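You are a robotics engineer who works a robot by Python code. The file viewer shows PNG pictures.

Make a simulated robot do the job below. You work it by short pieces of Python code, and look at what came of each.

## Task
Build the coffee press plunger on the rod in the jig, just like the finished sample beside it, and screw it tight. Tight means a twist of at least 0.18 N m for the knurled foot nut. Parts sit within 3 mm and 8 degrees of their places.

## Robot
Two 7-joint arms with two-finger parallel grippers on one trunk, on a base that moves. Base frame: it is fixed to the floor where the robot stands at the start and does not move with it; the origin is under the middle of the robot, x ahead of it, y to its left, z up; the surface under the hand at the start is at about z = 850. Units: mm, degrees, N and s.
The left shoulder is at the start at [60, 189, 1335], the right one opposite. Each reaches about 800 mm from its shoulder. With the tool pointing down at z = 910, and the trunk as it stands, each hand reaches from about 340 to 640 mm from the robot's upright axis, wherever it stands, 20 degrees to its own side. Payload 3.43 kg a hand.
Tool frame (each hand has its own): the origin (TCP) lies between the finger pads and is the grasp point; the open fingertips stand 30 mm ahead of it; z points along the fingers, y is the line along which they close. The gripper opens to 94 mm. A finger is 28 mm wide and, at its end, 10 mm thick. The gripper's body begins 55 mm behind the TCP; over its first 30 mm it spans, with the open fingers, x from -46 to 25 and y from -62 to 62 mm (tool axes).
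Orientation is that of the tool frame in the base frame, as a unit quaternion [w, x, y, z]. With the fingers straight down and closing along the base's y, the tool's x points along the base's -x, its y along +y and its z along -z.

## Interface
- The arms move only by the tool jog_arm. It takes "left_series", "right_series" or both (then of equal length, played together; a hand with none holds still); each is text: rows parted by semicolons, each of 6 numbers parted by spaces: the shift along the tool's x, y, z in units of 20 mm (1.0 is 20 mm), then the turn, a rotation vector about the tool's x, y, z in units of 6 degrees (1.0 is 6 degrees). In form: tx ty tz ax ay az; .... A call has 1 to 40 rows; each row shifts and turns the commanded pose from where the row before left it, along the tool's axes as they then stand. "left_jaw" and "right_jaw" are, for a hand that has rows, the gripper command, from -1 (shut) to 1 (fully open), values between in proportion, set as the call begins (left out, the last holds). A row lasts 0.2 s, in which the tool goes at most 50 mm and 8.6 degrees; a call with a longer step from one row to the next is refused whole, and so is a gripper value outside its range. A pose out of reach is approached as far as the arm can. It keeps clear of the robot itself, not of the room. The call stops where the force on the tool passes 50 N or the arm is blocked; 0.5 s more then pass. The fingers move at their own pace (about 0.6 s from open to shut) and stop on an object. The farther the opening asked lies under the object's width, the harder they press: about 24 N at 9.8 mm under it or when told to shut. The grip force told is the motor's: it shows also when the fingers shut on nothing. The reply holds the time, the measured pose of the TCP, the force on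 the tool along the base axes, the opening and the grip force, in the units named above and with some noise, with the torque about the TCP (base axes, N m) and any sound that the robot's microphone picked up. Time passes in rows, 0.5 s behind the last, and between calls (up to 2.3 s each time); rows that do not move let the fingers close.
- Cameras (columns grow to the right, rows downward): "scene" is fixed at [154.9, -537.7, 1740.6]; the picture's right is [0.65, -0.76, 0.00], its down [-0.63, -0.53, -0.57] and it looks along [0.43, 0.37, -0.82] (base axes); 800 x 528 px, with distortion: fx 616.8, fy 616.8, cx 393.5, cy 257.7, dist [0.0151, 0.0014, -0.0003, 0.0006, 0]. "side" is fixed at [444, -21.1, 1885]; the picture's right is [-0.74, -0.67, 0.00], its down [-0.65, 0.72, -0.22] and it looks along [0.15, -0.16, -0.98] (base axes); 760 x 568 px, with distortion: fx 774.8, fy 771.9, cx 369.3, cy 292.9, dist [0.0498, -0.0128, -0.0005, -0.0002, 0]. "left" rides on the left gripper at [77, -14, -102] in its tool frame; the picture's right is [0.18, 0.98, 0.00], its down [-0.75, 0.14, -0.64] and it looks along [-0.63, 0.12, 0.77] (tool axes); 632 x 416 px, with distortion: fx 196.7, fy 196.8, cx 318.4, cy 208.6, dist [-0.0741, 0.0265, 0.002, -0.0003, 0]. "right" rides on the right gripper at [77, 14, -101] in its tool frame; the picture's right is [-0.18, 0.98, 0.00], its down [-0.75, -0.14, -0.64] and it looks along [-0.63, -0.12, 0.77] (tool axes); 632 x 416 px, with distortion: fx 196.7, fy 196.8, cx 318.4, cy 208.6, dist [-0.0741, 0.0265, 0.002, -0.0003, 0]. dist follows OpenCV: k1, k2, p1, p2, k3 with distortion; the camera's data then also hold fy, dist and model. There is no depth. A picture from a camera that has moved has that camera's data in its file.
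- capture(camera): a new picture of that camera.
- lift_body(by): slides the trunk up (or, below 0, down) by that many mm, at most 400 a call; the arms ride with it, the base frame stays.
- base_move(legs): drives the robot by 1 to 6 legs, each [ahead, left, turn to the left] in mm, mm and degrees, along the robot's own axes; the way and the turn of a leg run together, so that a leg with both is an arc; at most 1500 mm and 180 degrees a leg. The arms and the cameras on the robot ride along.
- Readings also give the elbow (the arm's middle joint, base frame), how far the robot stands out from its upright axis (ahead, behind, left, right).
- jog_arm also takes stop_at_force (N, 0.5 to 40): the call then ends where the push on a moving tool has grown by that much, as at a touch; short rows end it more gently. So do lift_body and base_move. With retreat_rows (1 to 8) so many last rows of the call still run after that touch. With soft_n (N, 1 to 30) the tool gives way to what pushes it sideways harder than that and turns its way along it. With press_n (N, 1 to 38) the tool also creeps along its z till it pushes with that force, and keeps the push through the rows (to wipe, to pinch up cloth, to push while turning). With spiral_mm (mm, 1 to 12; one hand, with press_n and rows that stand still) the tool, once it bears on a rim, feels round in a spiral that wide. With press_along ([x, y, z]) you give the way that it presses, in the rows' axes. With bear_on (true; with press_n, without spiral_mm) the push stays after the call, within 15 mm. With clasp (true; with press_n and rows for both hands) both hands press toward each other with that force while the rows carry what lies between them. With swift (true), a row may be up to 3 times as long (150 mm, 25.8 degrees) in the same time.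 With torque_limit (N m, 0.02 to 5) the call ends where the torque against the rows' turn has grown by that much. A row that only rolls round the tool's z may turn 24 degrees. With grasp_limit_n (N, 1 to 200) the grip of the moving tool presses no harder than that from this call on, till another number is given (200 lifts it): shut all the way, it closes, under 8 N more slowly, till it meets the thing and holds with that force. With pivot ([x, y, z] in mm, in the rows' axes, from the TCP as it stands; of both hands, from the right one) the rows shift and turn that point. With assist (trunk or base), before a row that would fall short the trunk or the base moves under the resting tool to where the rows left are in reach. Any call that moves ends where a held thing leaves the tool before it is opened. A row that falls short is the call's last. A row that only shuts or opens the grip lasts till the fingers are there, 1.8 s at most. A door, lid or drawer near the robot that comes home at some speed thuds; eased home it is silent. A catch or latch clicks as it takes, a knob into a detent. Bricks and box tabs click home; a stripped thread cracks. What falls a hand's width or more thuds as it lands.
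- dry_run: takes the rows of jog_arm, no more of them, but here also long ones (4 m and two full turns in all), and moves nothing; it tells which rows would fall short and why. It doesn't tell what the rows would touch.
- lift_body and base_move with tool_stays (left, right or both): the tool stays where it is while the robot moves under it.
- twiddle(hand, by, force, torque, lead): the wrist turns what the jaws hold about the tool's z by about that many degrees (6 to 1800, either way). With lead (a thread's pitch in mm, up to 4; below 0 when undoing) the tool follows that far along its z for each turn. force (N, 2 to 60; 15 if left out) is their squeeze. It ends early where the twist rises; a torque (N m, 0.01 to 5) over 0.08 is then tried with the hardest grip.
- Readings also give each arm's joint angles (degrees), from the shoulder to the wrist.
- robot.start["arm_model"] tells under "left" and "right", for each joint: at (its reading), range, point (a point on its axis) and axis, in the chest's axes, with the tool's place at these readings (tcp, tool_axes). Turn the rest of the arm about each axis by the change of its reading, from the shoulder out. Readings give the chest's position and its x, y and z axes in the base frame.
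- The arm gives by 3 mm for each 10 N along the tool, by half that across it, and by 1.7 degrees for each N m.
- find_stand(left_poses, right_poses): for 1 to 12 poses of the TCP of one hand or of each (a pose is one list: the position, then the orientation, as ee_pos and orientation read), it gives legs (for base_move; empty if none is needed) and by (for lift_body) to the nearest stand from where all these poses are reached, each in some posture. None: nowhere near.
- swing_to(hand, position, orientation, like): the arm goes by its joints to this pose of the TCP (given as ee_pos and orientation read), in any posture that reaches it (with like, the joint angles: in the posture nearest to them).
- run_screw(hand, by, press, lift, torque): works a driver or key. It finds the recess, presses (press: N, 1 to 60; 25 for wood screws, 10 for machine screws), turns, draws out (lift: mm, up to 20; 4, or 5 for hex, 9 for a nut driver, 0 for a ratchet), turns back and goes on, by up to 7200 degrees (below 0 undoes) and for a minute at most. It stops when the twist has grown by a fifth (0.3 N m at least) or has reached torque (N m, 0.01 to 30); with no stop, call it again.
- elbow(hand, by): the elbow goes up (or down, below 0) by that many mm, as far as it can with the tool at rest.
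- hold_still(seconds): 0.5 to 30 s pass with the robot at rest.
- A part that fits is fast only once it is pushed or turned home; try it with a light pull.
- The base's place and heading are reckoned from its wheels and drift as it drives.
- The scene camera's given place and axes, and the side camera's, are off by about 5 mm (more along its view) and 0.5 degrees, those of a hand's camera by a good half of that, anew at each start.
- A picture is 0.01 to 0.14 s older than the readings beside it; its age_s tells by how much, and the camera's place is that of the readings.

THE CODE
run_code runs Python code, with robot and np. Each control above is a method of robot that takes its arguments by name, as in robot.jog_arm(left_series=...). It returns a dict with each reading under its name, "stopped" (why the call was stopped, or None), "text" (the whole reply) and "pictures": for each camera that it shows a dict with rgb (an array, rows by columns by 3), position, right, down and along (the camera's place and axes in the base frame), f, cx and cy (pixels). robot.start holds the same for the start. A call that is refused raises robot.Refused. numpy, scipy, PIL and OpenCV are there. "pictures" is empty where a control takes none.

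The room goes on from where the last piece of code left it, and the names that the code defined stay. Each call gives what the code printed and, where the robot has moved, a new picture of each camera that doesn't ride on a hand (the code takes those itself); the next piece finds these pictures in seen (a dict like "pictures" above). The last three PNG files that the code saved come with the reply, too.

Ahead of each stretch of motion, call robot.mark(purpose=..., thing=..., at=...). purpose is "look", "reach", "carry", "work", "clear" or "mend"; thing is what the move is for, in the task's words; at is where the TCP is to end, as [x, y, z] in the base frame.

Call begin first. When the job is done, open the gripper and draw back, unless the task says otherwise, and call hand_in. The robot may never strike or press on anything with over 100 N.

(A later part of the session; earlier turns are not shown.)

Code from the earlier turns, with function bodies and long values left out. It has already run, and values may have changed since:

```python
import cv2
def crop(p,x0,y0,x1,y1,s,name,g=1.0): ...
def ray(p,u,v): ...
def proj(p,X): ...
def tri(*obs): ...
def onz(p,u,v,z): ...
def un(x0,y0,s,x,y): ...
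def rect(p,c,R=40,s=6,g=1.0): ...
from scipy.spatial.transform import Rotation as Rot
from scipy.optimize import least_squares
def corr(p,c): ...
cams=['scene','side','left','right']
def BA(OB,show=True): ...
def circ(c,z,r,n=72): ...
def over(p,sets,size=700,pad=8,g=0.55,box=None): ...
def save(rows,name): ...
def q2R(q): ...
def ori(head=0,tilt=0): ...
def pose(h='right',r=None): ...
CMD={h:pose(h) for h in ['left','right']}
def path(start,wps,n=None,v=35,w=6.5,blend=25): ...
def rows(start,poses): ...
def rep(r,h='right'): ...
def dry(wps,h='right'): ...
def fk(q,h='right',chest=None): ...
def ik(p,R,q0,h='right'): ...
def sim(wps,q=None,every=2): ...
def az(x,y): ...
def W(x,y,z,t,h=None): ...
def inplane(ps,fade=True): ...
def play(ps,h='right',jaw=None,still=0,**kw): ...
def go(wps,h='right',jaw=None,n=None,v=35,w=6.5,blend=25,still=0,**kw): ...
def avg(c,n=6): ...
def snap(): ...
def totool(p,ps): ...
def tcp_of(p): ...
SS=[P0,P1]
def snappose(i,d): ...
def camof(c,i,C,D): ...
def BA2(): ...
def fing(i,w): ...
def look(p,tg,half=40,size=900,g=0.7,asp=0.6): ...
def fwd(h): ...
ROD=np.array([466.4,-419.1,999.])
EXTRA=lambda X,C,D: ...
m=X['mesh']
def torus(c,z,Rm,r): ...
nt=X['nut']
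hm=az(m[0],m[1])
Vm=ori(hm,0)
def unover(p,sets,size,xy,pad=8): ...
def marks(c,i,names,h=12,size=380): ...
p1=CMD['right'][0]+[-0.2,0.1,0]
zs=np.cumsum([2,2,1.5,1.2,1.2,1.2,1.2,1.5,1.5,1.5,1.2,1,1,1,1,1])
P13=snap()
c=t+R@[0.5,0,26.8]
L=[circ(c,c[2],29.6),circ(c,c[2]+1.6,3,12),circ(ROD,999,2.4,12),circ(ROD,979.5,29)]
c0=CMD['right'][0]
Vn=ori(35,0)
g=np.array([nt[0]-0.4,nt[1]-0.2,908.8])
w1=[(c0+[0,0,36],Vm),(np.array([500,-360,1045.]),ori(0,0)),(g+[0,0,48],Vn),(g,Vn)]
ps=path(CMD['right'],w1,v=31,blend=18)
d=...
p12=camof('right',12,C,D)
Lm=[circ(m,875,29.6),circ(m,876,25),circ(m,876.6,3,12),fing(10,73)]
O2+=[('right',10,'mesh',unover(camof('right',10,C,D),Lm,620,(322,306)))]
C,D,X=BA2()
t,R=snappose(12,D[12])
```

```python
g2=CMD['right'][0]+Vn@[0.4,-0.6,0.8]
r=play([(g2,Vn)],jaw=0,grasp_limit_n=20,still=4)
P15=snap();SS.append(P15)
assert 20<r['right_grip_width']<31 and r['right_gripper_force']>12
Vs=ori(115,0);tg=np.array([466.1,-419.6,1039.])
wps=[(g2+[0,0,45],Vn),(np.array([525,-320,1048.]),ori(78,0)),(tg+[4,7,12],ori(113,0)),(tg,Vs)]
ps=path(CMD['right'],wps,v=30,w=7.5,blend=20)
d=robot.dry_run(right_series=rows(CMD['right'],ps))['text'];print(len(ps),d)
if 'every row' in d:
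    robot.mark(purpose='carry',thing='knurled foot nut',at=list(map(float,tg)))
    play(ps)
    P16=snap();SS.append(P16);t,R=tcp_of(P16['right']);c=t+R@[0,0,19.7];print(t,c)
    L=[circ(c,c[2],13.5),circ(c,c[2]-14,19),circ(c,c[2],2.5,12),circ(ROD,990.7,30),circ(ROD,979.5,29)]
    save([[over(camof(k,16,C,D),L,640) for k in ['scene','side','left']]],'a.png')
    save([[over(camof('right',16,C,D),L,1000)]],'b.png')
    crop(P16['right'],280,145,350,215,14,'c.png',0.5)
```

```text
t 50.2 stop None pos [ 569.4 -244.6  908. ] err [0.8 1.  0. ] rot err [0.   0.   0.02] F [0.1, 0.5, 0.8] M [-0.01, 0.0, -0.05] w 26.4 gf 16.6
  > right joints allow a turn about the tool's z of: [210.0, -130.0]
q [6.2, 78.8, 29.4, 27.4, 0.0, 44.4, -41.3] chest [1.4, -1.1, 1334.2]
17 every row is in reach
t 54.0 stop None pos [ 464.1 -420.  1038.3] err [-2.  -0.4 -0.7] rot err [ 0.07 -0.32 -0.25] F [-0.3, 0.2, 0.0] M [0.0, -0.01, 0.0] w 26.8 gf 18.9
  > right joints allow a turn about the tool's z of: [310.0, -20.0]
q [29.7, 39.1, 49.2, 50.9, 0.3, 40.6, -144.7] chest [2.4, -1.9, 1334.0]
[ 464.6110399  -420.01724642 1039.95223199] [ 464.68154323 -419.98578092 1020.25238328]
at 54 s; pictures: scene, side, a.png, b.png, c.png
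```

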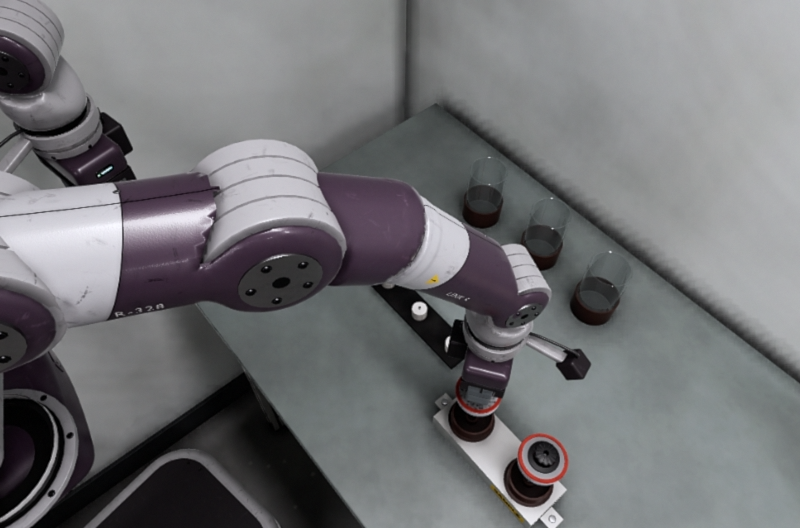

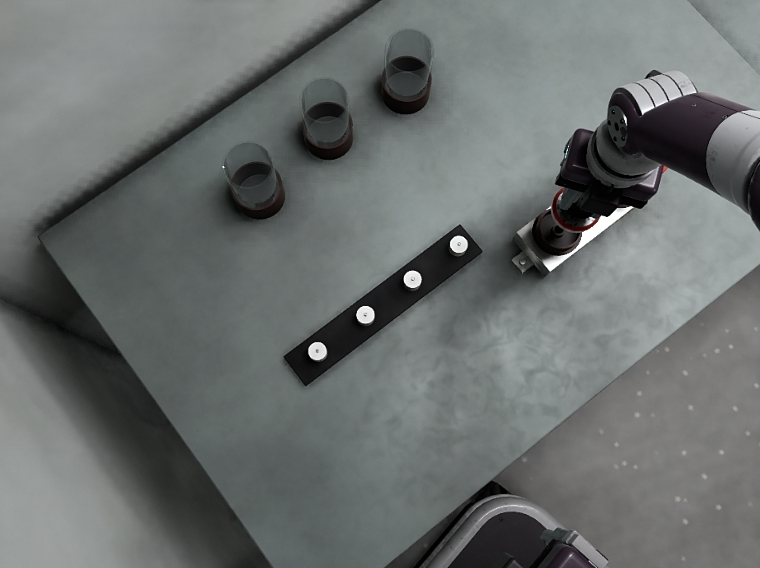

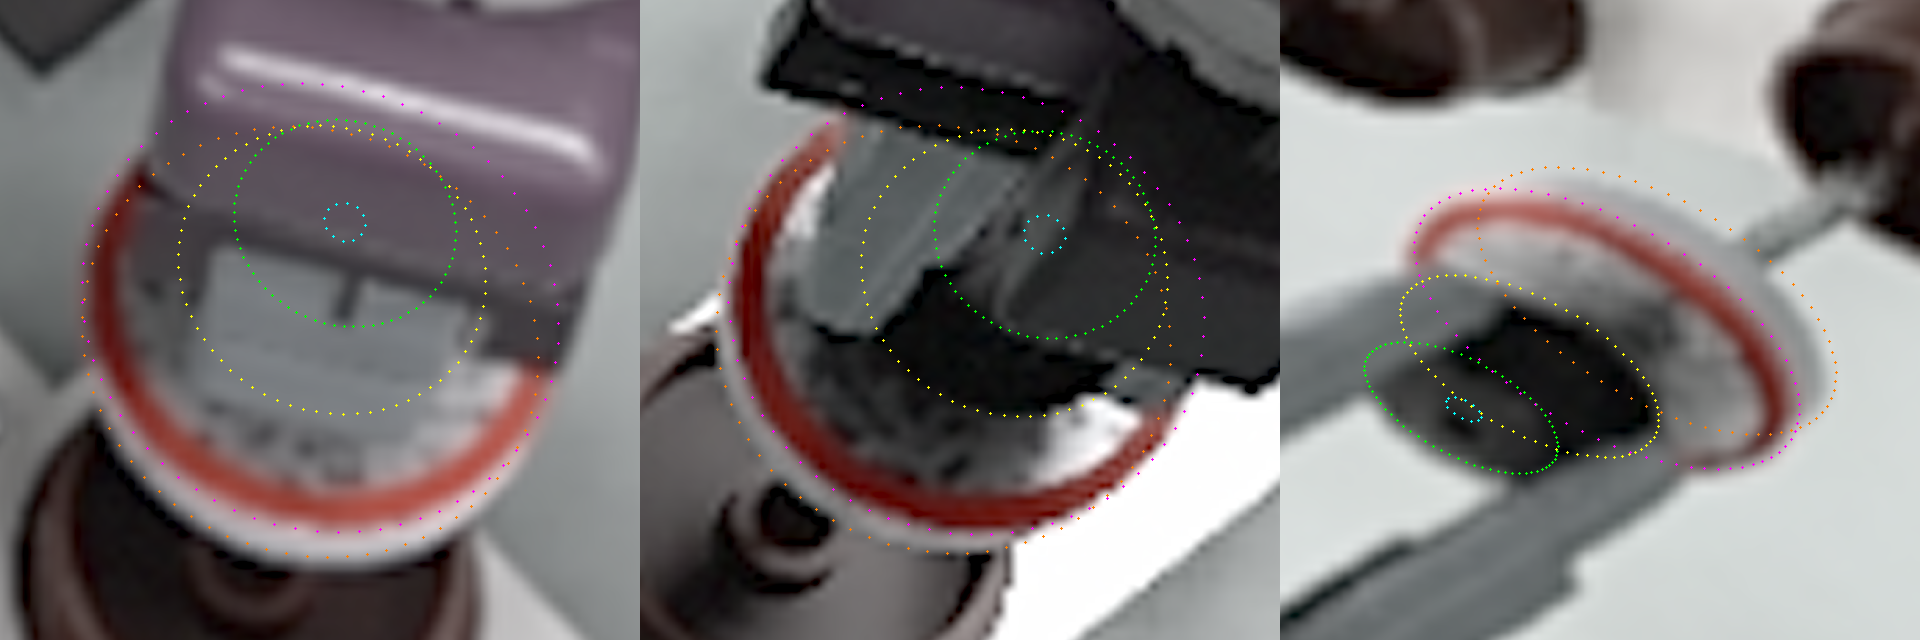

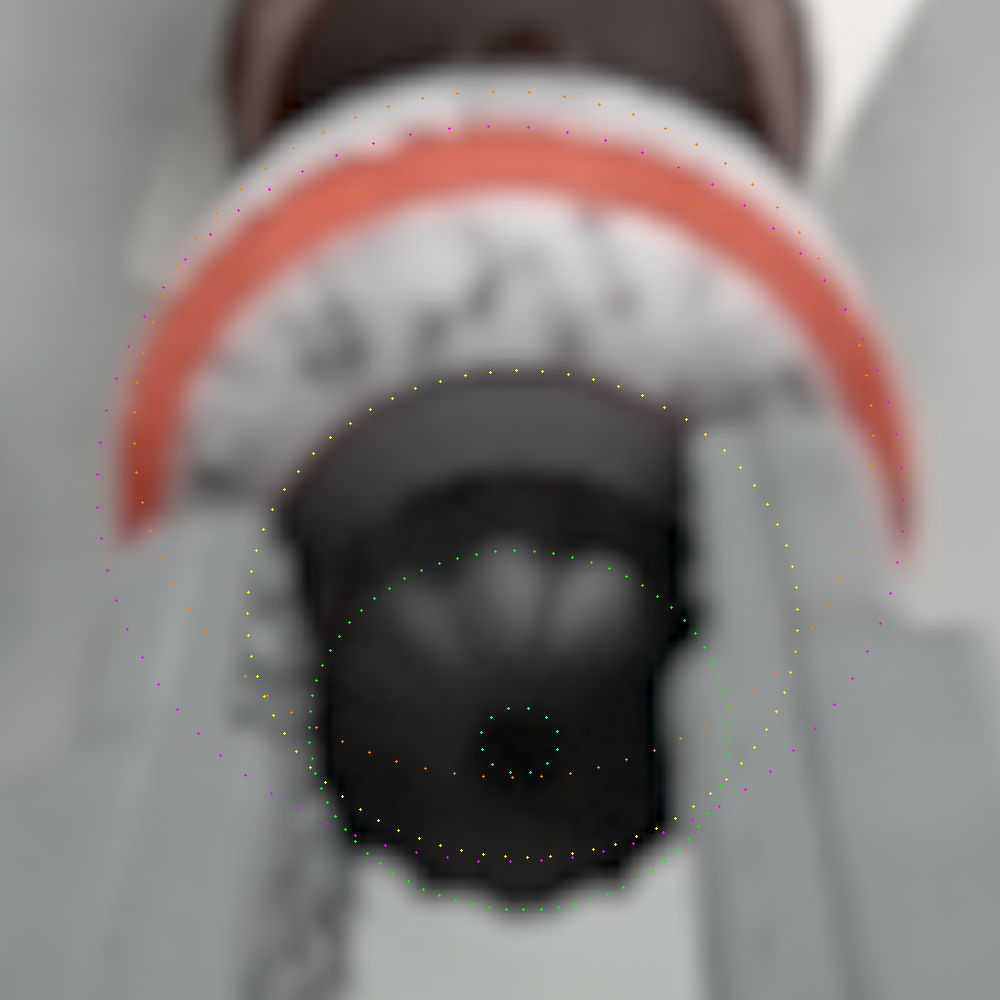

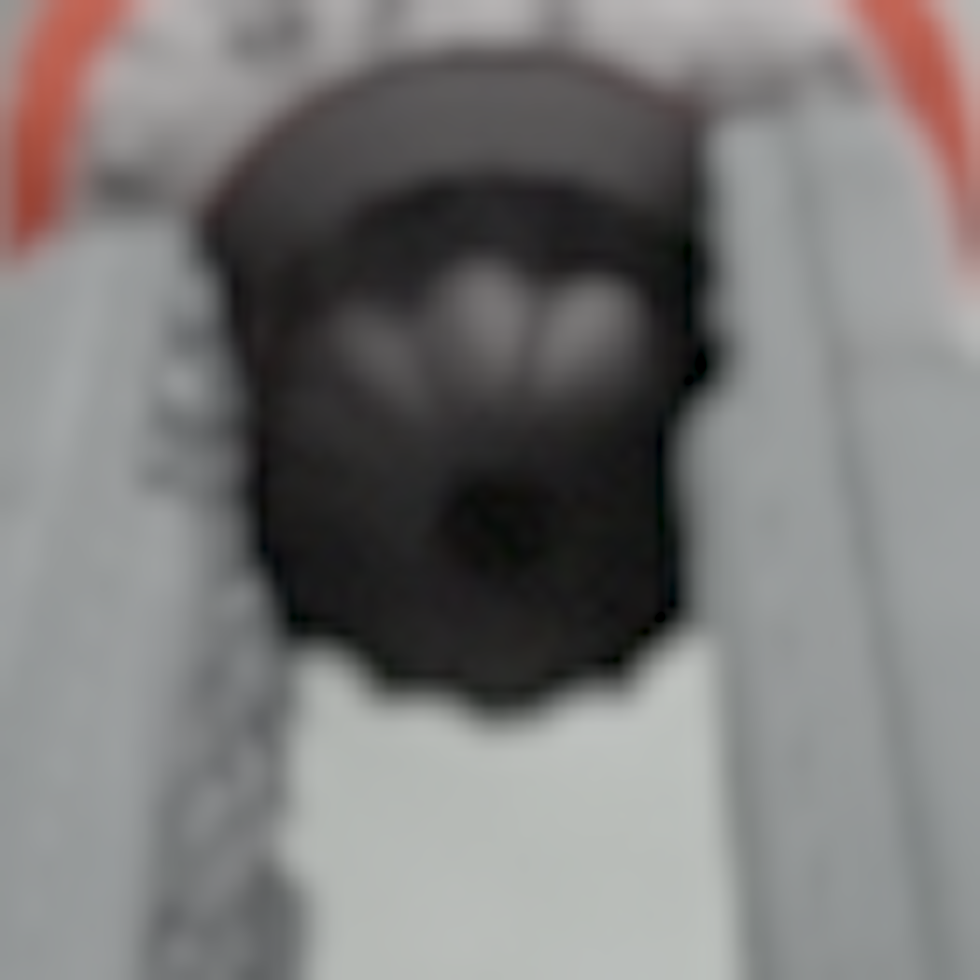

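```python
from scipy.ndimage import map_coordinates,gaussian_filter1d
def edges(p,c,z,r0,r1,angs,ch,sign):
    pts=[];rs=np.arange(r0,r1,.05)
    for a in np.radians(angs):
        Xs=np.stack([c[0]+rs*np.cos(a),c[1]+rs*np.sin(a),np.full(len(rs),z)],1);uv=proj(p,Xs)
        v=map_coordinates(ch,[uv[:,1],uv[:,0]],order=1);dv=gaussian_filter1d(v,10,order=1)*sign
        pts.append(Xs[np.argmax(dv),:2])
    return np.array(pts)
def fitc(pts,r=None):
    f=lambda x:np.linalg.norm(pts-x[:2],axis=1)-(r or x[2])
    s=least_squares(f,np.r_[ROD[:2],25],loss='soft_l1',f_scale=.2);return s.x.round(2),np.median(np.abs(s.fun)).round(2)
for i,h,z in [(12,hm,1010.3),(13,hm,991.8),(16,115,992.0)]:
    p=camof('right',i,C,D);e=edges(p,ROD,z,22,29,h+180+np.arange(-80,75,3),p['f32'][...,1],-1)
    print(i,fitc(e),fitc(e,25.2))
    if i<14: print('  hole',onz(p,*un(255,110,9,544,602),z+.4))
    e=edges(p,ROD,979.5,27,33,h+180+np.arange(-40,30,3),p['f32'][...,1],-1);print('  wheel',fitc(e,29.3))
p=camof('right',16,C,D);print('nut',onz(p,*un(280,145,14,497,524),1020.3))
```

```text
12 (array([ 467.27, -419.79,   26.13]), np.float64(0.12)) (array([ 466.23, -419.59,   25.  ]), np.float64(0.29))
  hole [ 466.44752532 -419.24649149 1010.7       ]
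  wheel (array([ 466.81, -419.71,   25.  ]), np.float64(0.07))
13 (array([ 467.03, -418.12,   26.04]), np.float64(0.13)) (array([ 466.07, -417.97,   25.  ]), np.float64(0.3))
  hole [ 466.22711076 -417.56670025  992.2       ]
  wheel (array([ 466.45, -418.3 ,   25.  ]), np.float64(0.06))
16 (array([ 465.21, -419.17,   26.05]), np.float64(0.07)) (array([ 465.58, -420.13,   25.  ]), np.float64(0.17))
  wheel (array([ 465.74, -420.31,   25.  ]), np.float64(0.07))
nut [ 464.50037121 -419.01247427 1020.3       ]
at 54 s; pictures: none, as the robot has not moved
```

```python
print(tcp_of(P15['right'])[0])
p1=CMD['right'][0]+[0.65,-0.8,0]
zs=np.cumsum([1.5,1.5,1.2,1,1,1,1,1,1,1,1])
robot.mark(purpose='carry',thing='knurled foot nut',at=[float(p1[0]),float(p1[1]),float(p1[2]-8)])
r=play([(p1-[0,0,z],Vs) for z in zs],stop_at_force=3)
def ringfit(i,h):
    p=camof('right',i,C,D);e=edges(p,ROD,992,22,29,h+180+np.arange(-80,70,3),p['f32'][...,1],-1);return fitc(e)
P17=snap();SS.append(P17);t,R=tcp_of(P17['right']);c=t+R@[0,0,19];print(t,c,ringfit(17,115))
L=[circ(c,c[2],13.5),circ(c,c[2]-14,19),circ(c,c[2],2.5,12),circ(c,990.7,30),circ(c,979.5,29)]
save([[over(camof(k,17,C,D),L,640) for k in ['right','side','left']]],'a.png')
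crop(P17['right'],280,145,350,215,14,'c.png',0.5)
```

```text
[ 568.56635292 -245.28034651  909.27880481]
t 56.5 stop stopped in row 10 (right hand): the force on the tool changed by as much as was asked; the commanded pose now lies on the row's line, as far along as the tool got pos [ 464.7 -419.9 1031.5] err [-2.1  0.5  4.7] rot err [ 0.13 -0.22 -0.35] F [0.1, 0.1, 1.0] M [0.05, 0.11, -0.01] w 26.8 gf 19.2
  > right joints allow a turn about the tool's z of: [310.0, -20.0]
  > stopped in row 10 (right hand): the force on the tool changed by as much as was asked; the commanded pose now lies on the row's line, as far along as the tool got
q [29.7, 40.8, 48.8, 50.0, 0.3, 40.3, -144.6] chest [2.0, -1.7, 1334.0]
[ 465.7995411  -419.64829025 1031.20124651] [ 465.82098248 -419.5926669  1012.20134003] (array([ 465.38, -419.33,   25.9 ]), np.float64(0.07))
at 56 s; pictures: scene, side, a.png, c.png
```

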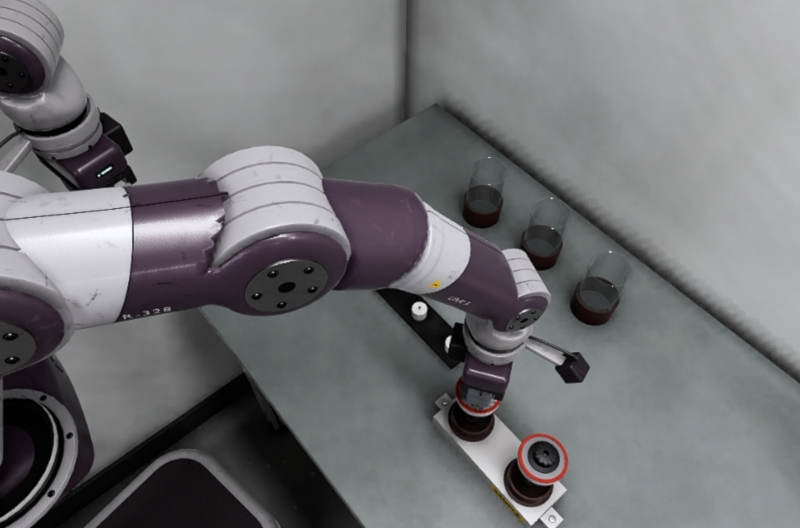

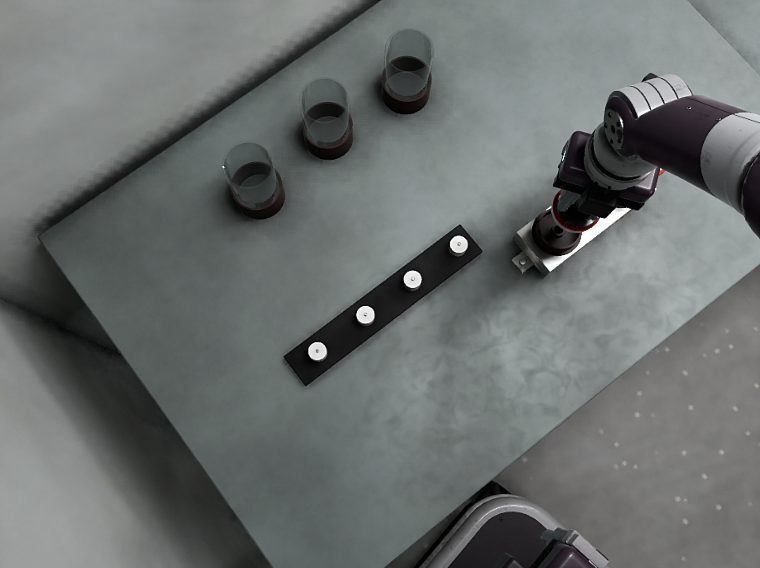

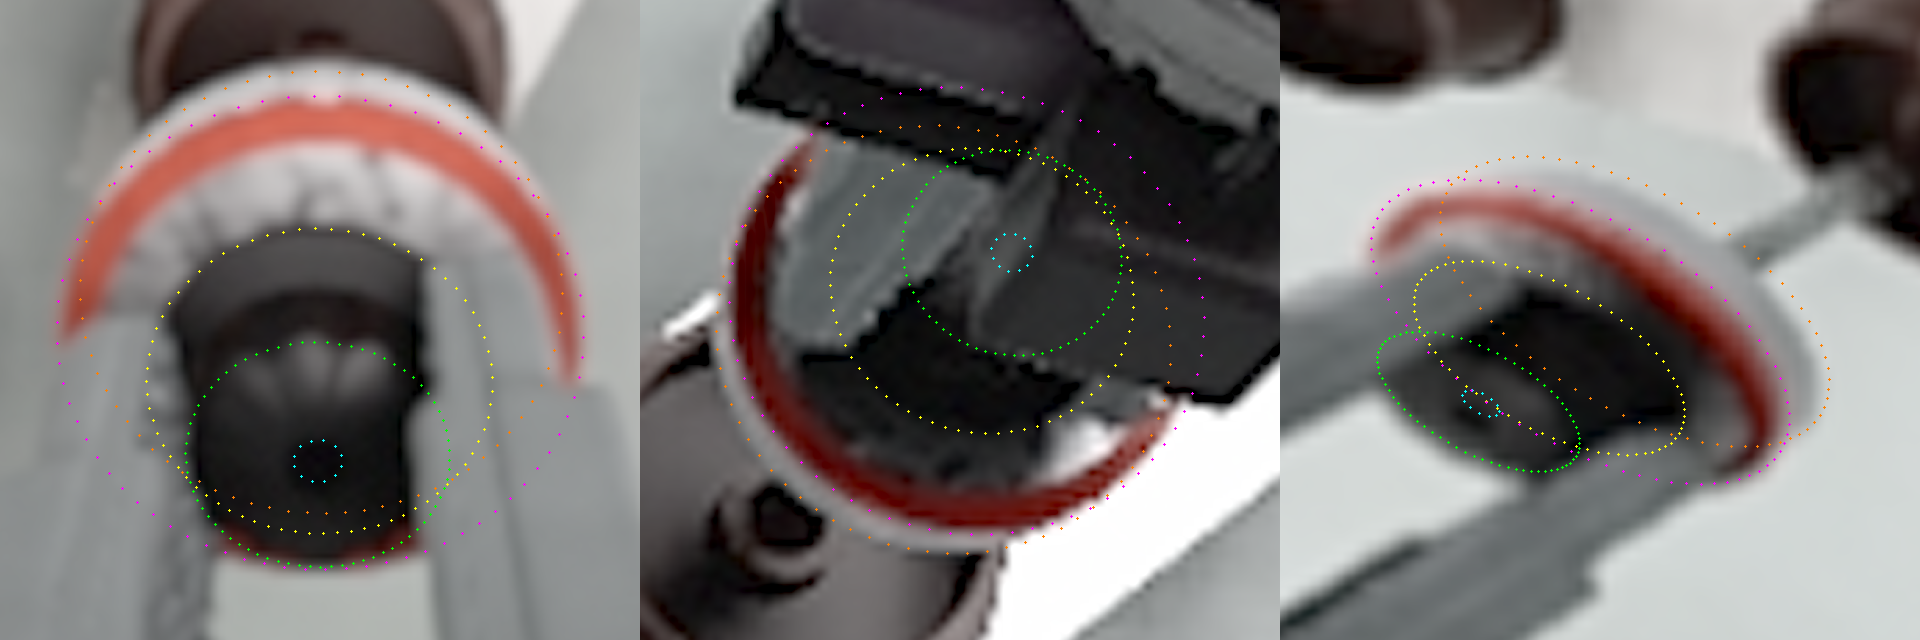

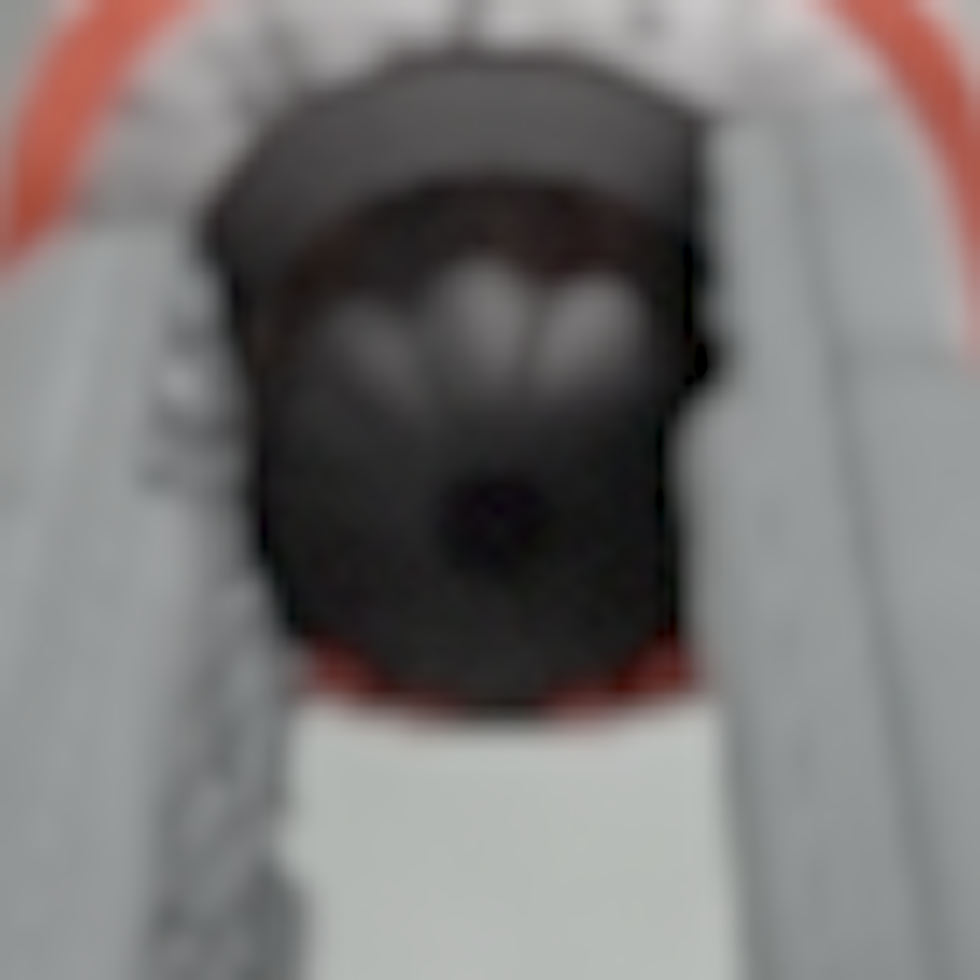

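```python
CMD['right']=(np.array([p1[0],p1[1],1031.0]),Vs)
an=np.cumsum([6,10]+[15]*18+[10,6]);print(an[-1])
robot.mark(purpose='work',thing='knurled foot nut',at=[float(p1[0]),float(p1[1]),1030.])
r=play([(CMD['right'][0],ori(115-a,0)) for a in an],press_n=4,torque_limit=0.12)
P18=snap();SS.append(P18);t,R=tcp_of(P18['right']);c=t+R@[0,0,19];h=np.degrees(np.arctan2(-R[0,1],R[1,1]));print(t,c,h,ringfit(18,h))
L=[circ(c,c[2],13.5),circ(c,c[2]-14,19),circ(c,c[2],2.5,12),circ(c,990.7,30),circ(c,979.5,29)]
save([[over(camof(k,18,C,D),L,480) for k in cams]],'a.png')
crop(P18['right'],280,145,350,215,14,'c.png',0.5)
```

```text
302
t 61.3 stop None pos [ 464.6 -420.6 1030.2] err [-2.2 -0.2 -0.8] rot err [-0.01 -0.23  0.  ] F [-0.3, 0.3, 3.0] M [-0.05, 0.14, -0.01] w 26.8 gf 19.5
  > right joints allow a turn about the tool's z of: [10.0, -330.0]
q [29.6, 42.5, 44.4, 54.2, 0.1, 38.7, 157.3] chest [0.6, -0.5, 1332.5]
[ 467.14011526 -419.56314858 1030.35811518] [ 467.18178916 -419.54533641 1011.35816923] 172.96975010970434 (array([ 466.38, -419.2 ,   26.31]), np.float64(0.33))
at 61 s; pictures: scene, side, a.png, c.png
```

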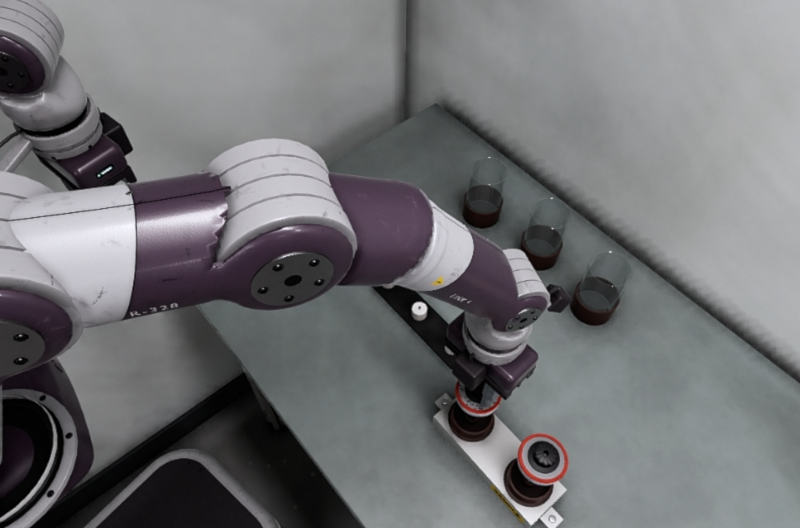

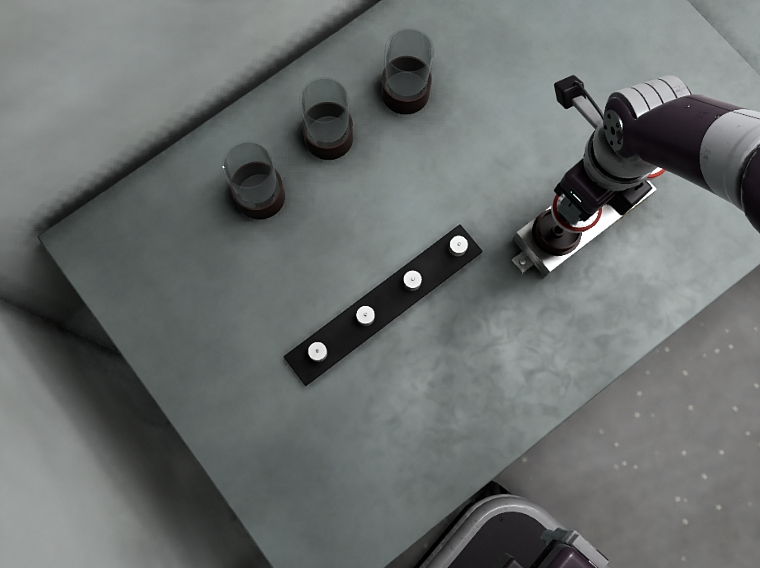

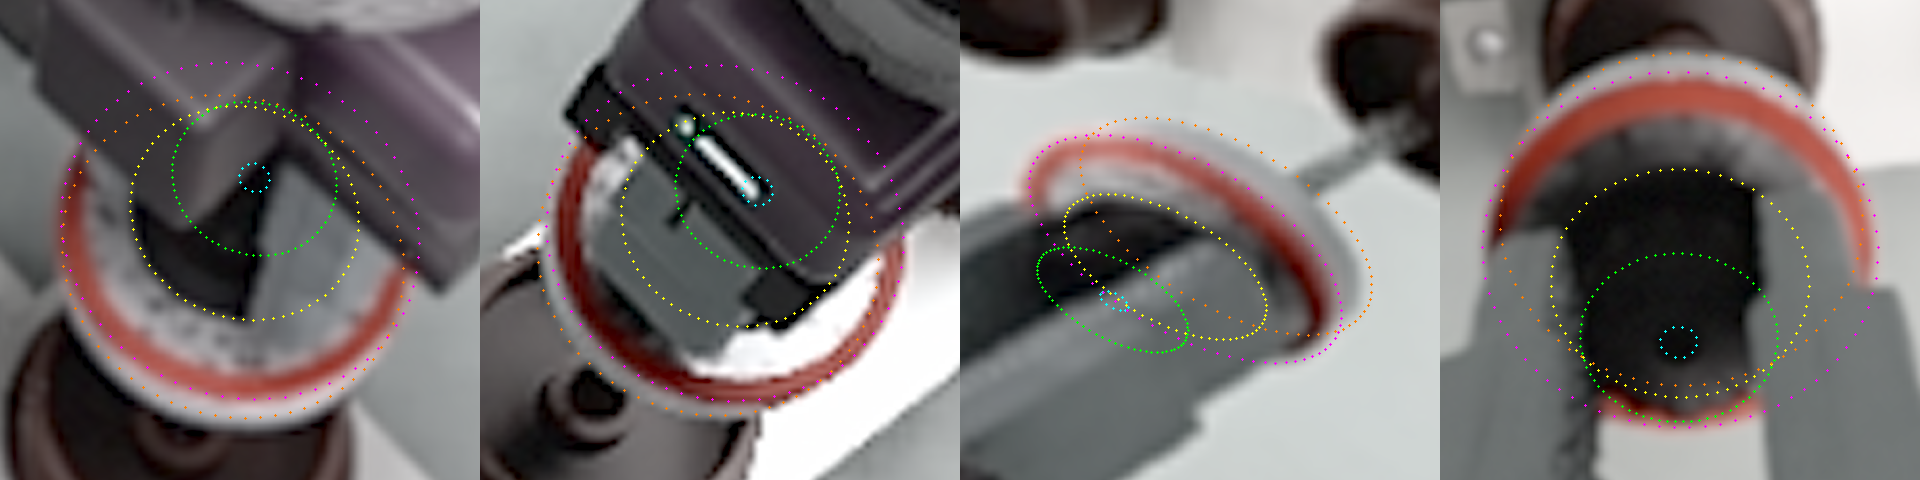

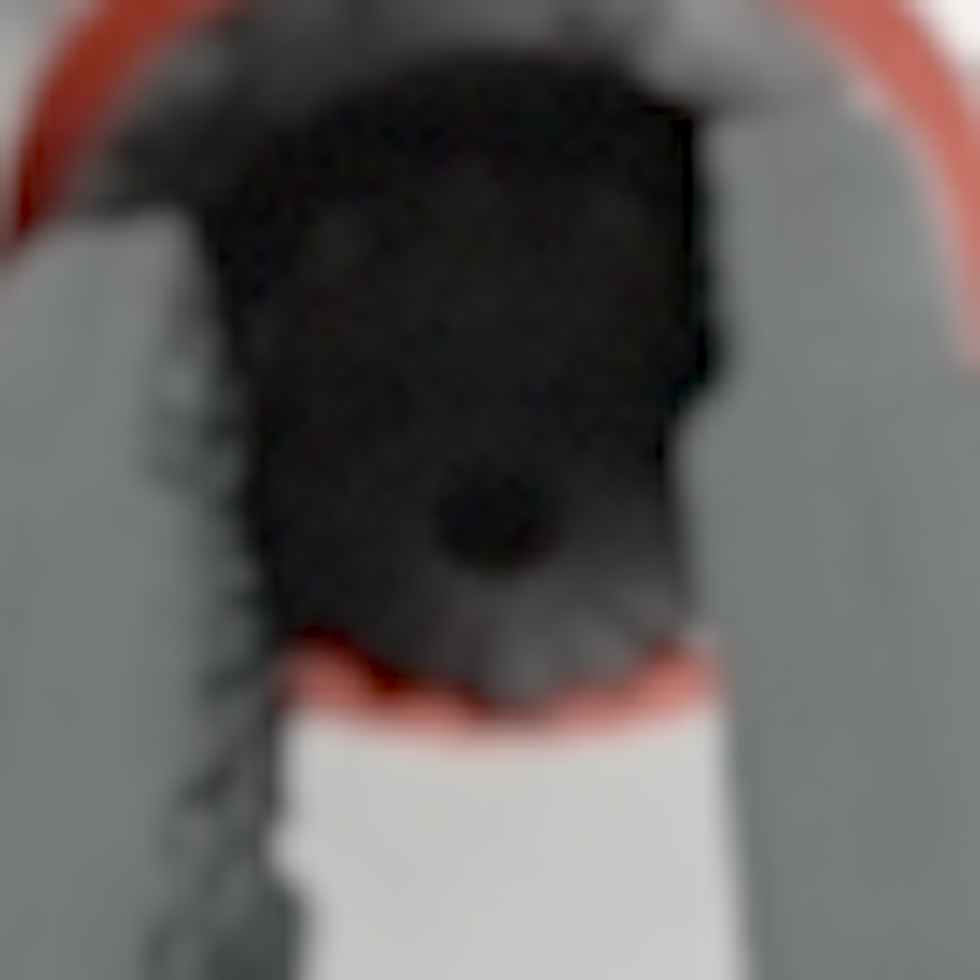

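```python
def roll(steps,**kw):
    p,R=CMD['right'];return play([(p,R@Rot.from_euler('z',a,degrees=True).as_matrix()) for a in np.cumsum(steps)],**kw)
robot.mark(purpose='work',thing='knurled foot nut',at=[466.,-420.,1029.])
play([CMD['right']],jaw=37)
roll([-8,-16]+[-23]*12+[-14,-6])
P19=snap();SS.append(P19)
r=play([CMD['right']],jaw=0,grasp_limit_n=24)
r=roll([6]+[12]*25+[8,4],press_n=3,torque_limit=0.08)
P20=snap();SS.append(P20);t,R=tcp_of(P20['right']);c=t+R@[0,0,19];h=np.degrees(np.arctan2(-R[0,1],R[1,1]));print(t,c,h)
L=[circ(c,c[2],13.5),circ(c,c[2]-14,19),circ(c,c[2],2.5,12),circ(c,990.7,30),circ(c,979.5,29)]
save([[over(camof(k,i,C,D),L,480) for k in cams] for i in (19,20)],'a.png')
```

```text
t 62.0 stop None pos [ 465.3 -418.9 1029.5] err [ 0.7  1.7 -0.7] rot err [0.12 0.11 0.  ] F [-0.4, 0.7, 0.2] M [0.01, -0.02, 0.01] w 37.5 gf 0.0
  > right joints allow a turn about the tool's z of: [10.0, -330.0]
q [29.6, 42.6, 44.4, 54.2, 0.2, 38.7, 157.3] chest [1.1, -0.8, 1332.5]
t 65.6 stop None pos [ 466.5 -420.1 1030.3] err [1.9 0.5 0.1] rot err [0.18 0.03 0.22] F [1.3, -1.4, 2.9] M [0.01, -0.1, -0.02] w 37.9 gf 0.0
  > right joints allow a turn about the tool's z of: [330.0, -10.0]
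q [29.6, 42.8, 43.5, 55.0, 0.2, 38.3, -163.0] chest [1.0, -0.8, 1332.3]
t 66.1 stop None pos [ 465.2 -421.  1030.4] err [ 0.6 -0.4  0.2] rot err [-0.12 -0.09  0.58] F [0.8, -1.1, 6.1] M [-0.01, 0.03, 0.03] w 25.0 gf 24.0
  > right joints allow a turn about the tool's z of: [330.0, -10.0]
q [29.7, 42.7, 43.5, 55.1, 0.1, 38.3, -163.3] chest [0.7, -0.6, 1332.4]
t 72.1 stop None pos [ 467.1 -420.9 1028.4] err [ 2.5 -0.3 -1.8] rot err [-0.1   0.35 -0.05] F [0.0, -0.1, 3.7] M [-0.07, 0.08, 0.07] w 25.0 gf 24.0
  > right joints allow a turn about the tool's z of: [10.0, -320.0]
q [29.4, 44.6, 39.7, 57.8, -0.4, 37.9, 155.9] chest [1.0, -0.7, 1332.4]
[ 467.12214675 -421.10722486 1027.87041496] [ 467.04195293 -421.15267865 1008.87063857] 174.95511499001046
at 72 s; pictures: scene, side, a.png
```

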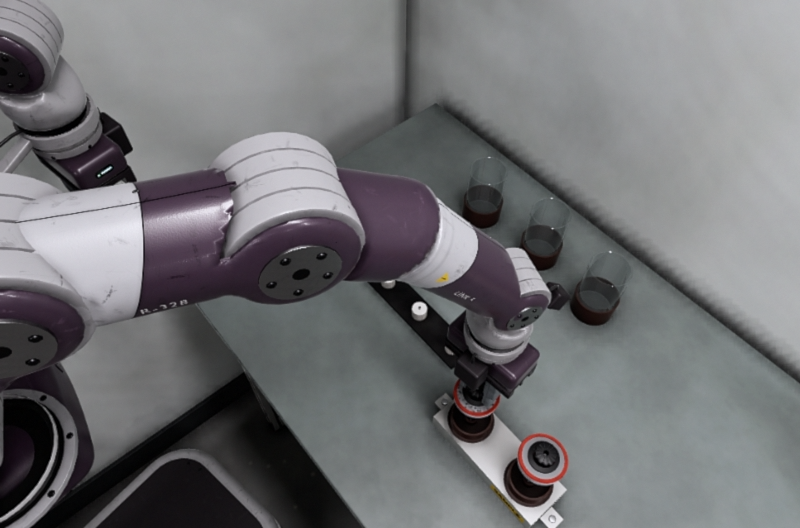

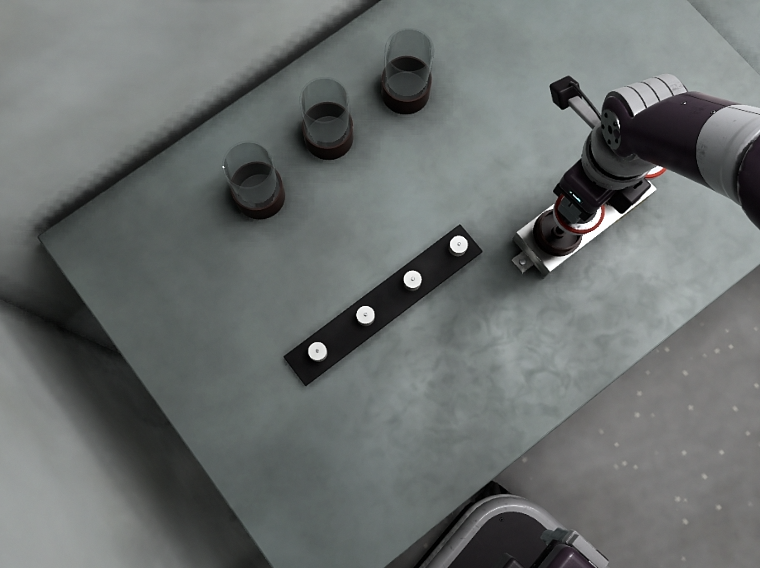

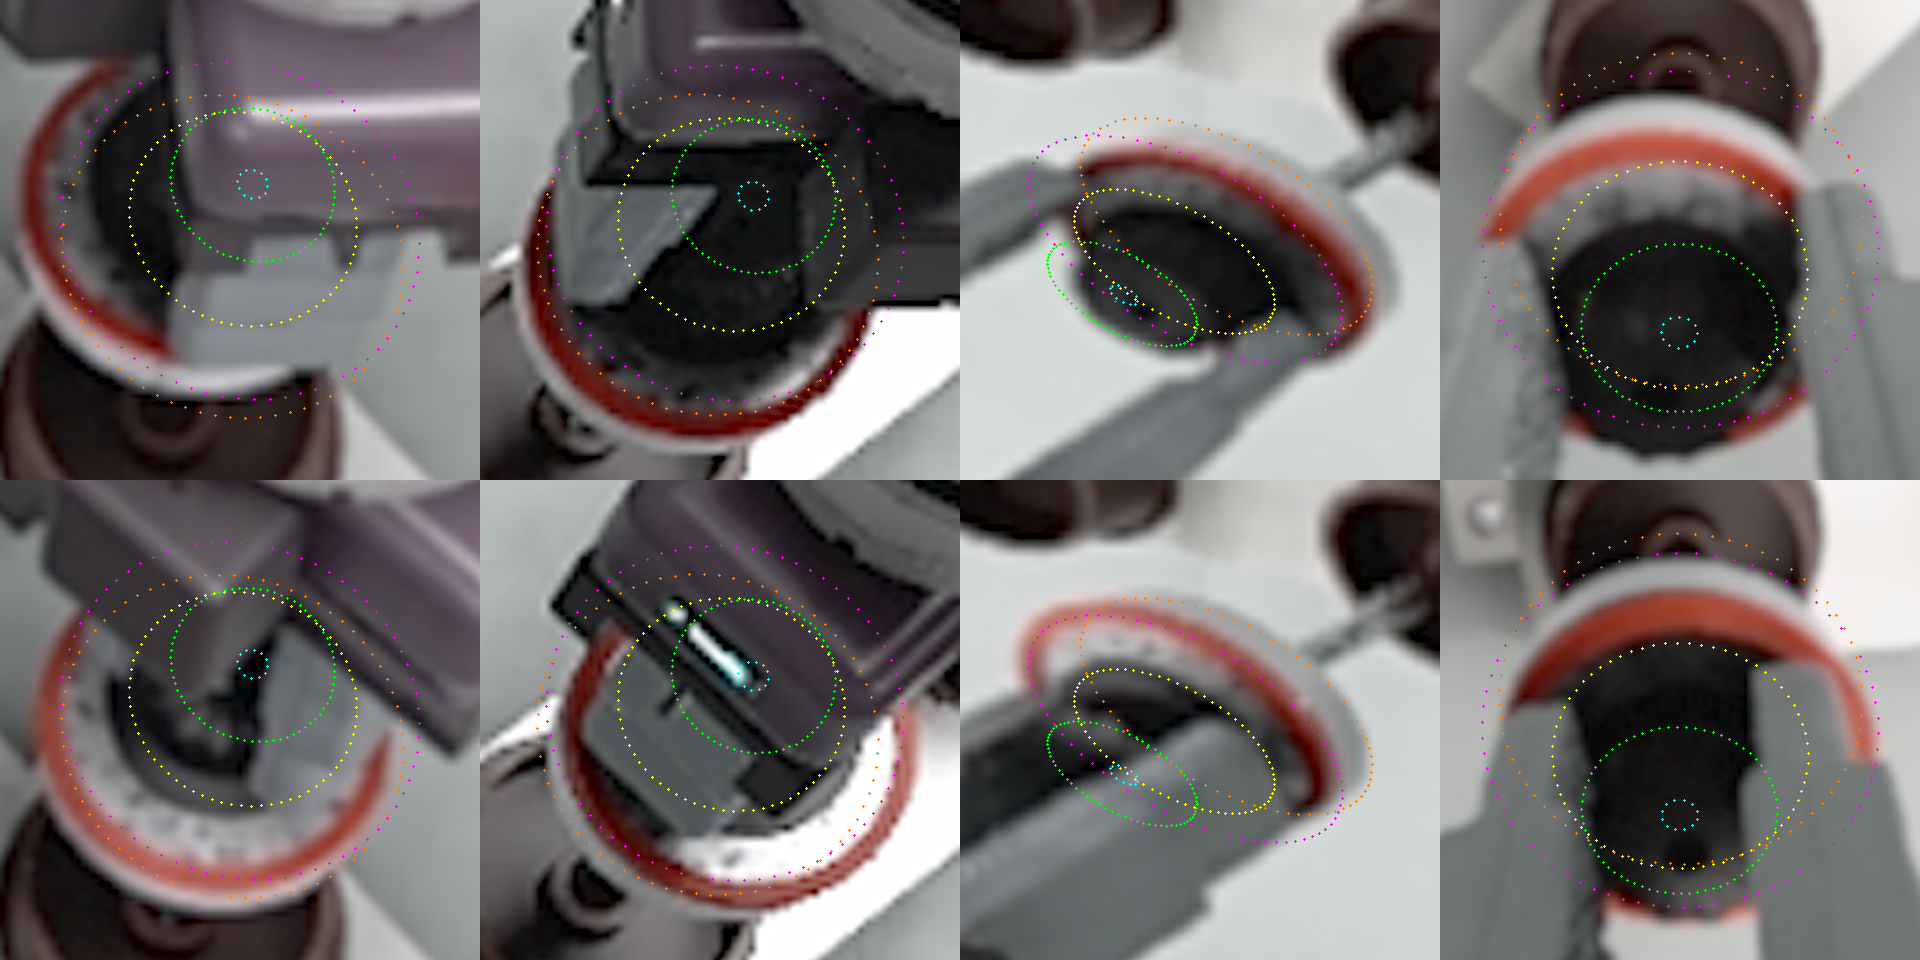

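```python
RS=[circ(ROD,990.7,30),circ(ROD,909,29),circ(ROD,890,32.5),np.array([[ROD[0],ROD[1],z] for z in range(885,1011,5)])]
save([[over(camof(k,i,C,D),RS,480,g=.5) for k in cams] for i in (18,19,20)],'a.png')
ims=[]
for Pk in (P18,P19,P20):
    im=cv2.resize(Pk['right']['f32'][130:220,270:360],None,fx=7,fy=7,interpolation=cv2.INTER_CUBIC);ims.append((255*(np.clip(im*1.6,0,255)/255)**.45).astype(np.uint8))
save([ims],'b.png')
save([[look(camof('left',i,C,D),[466,-419,950],60,620,.6,1.5) for i in (18,19,20)]],'c.png')
```

```text
at 72 s; pictures: a.png, b.png, c.png
```

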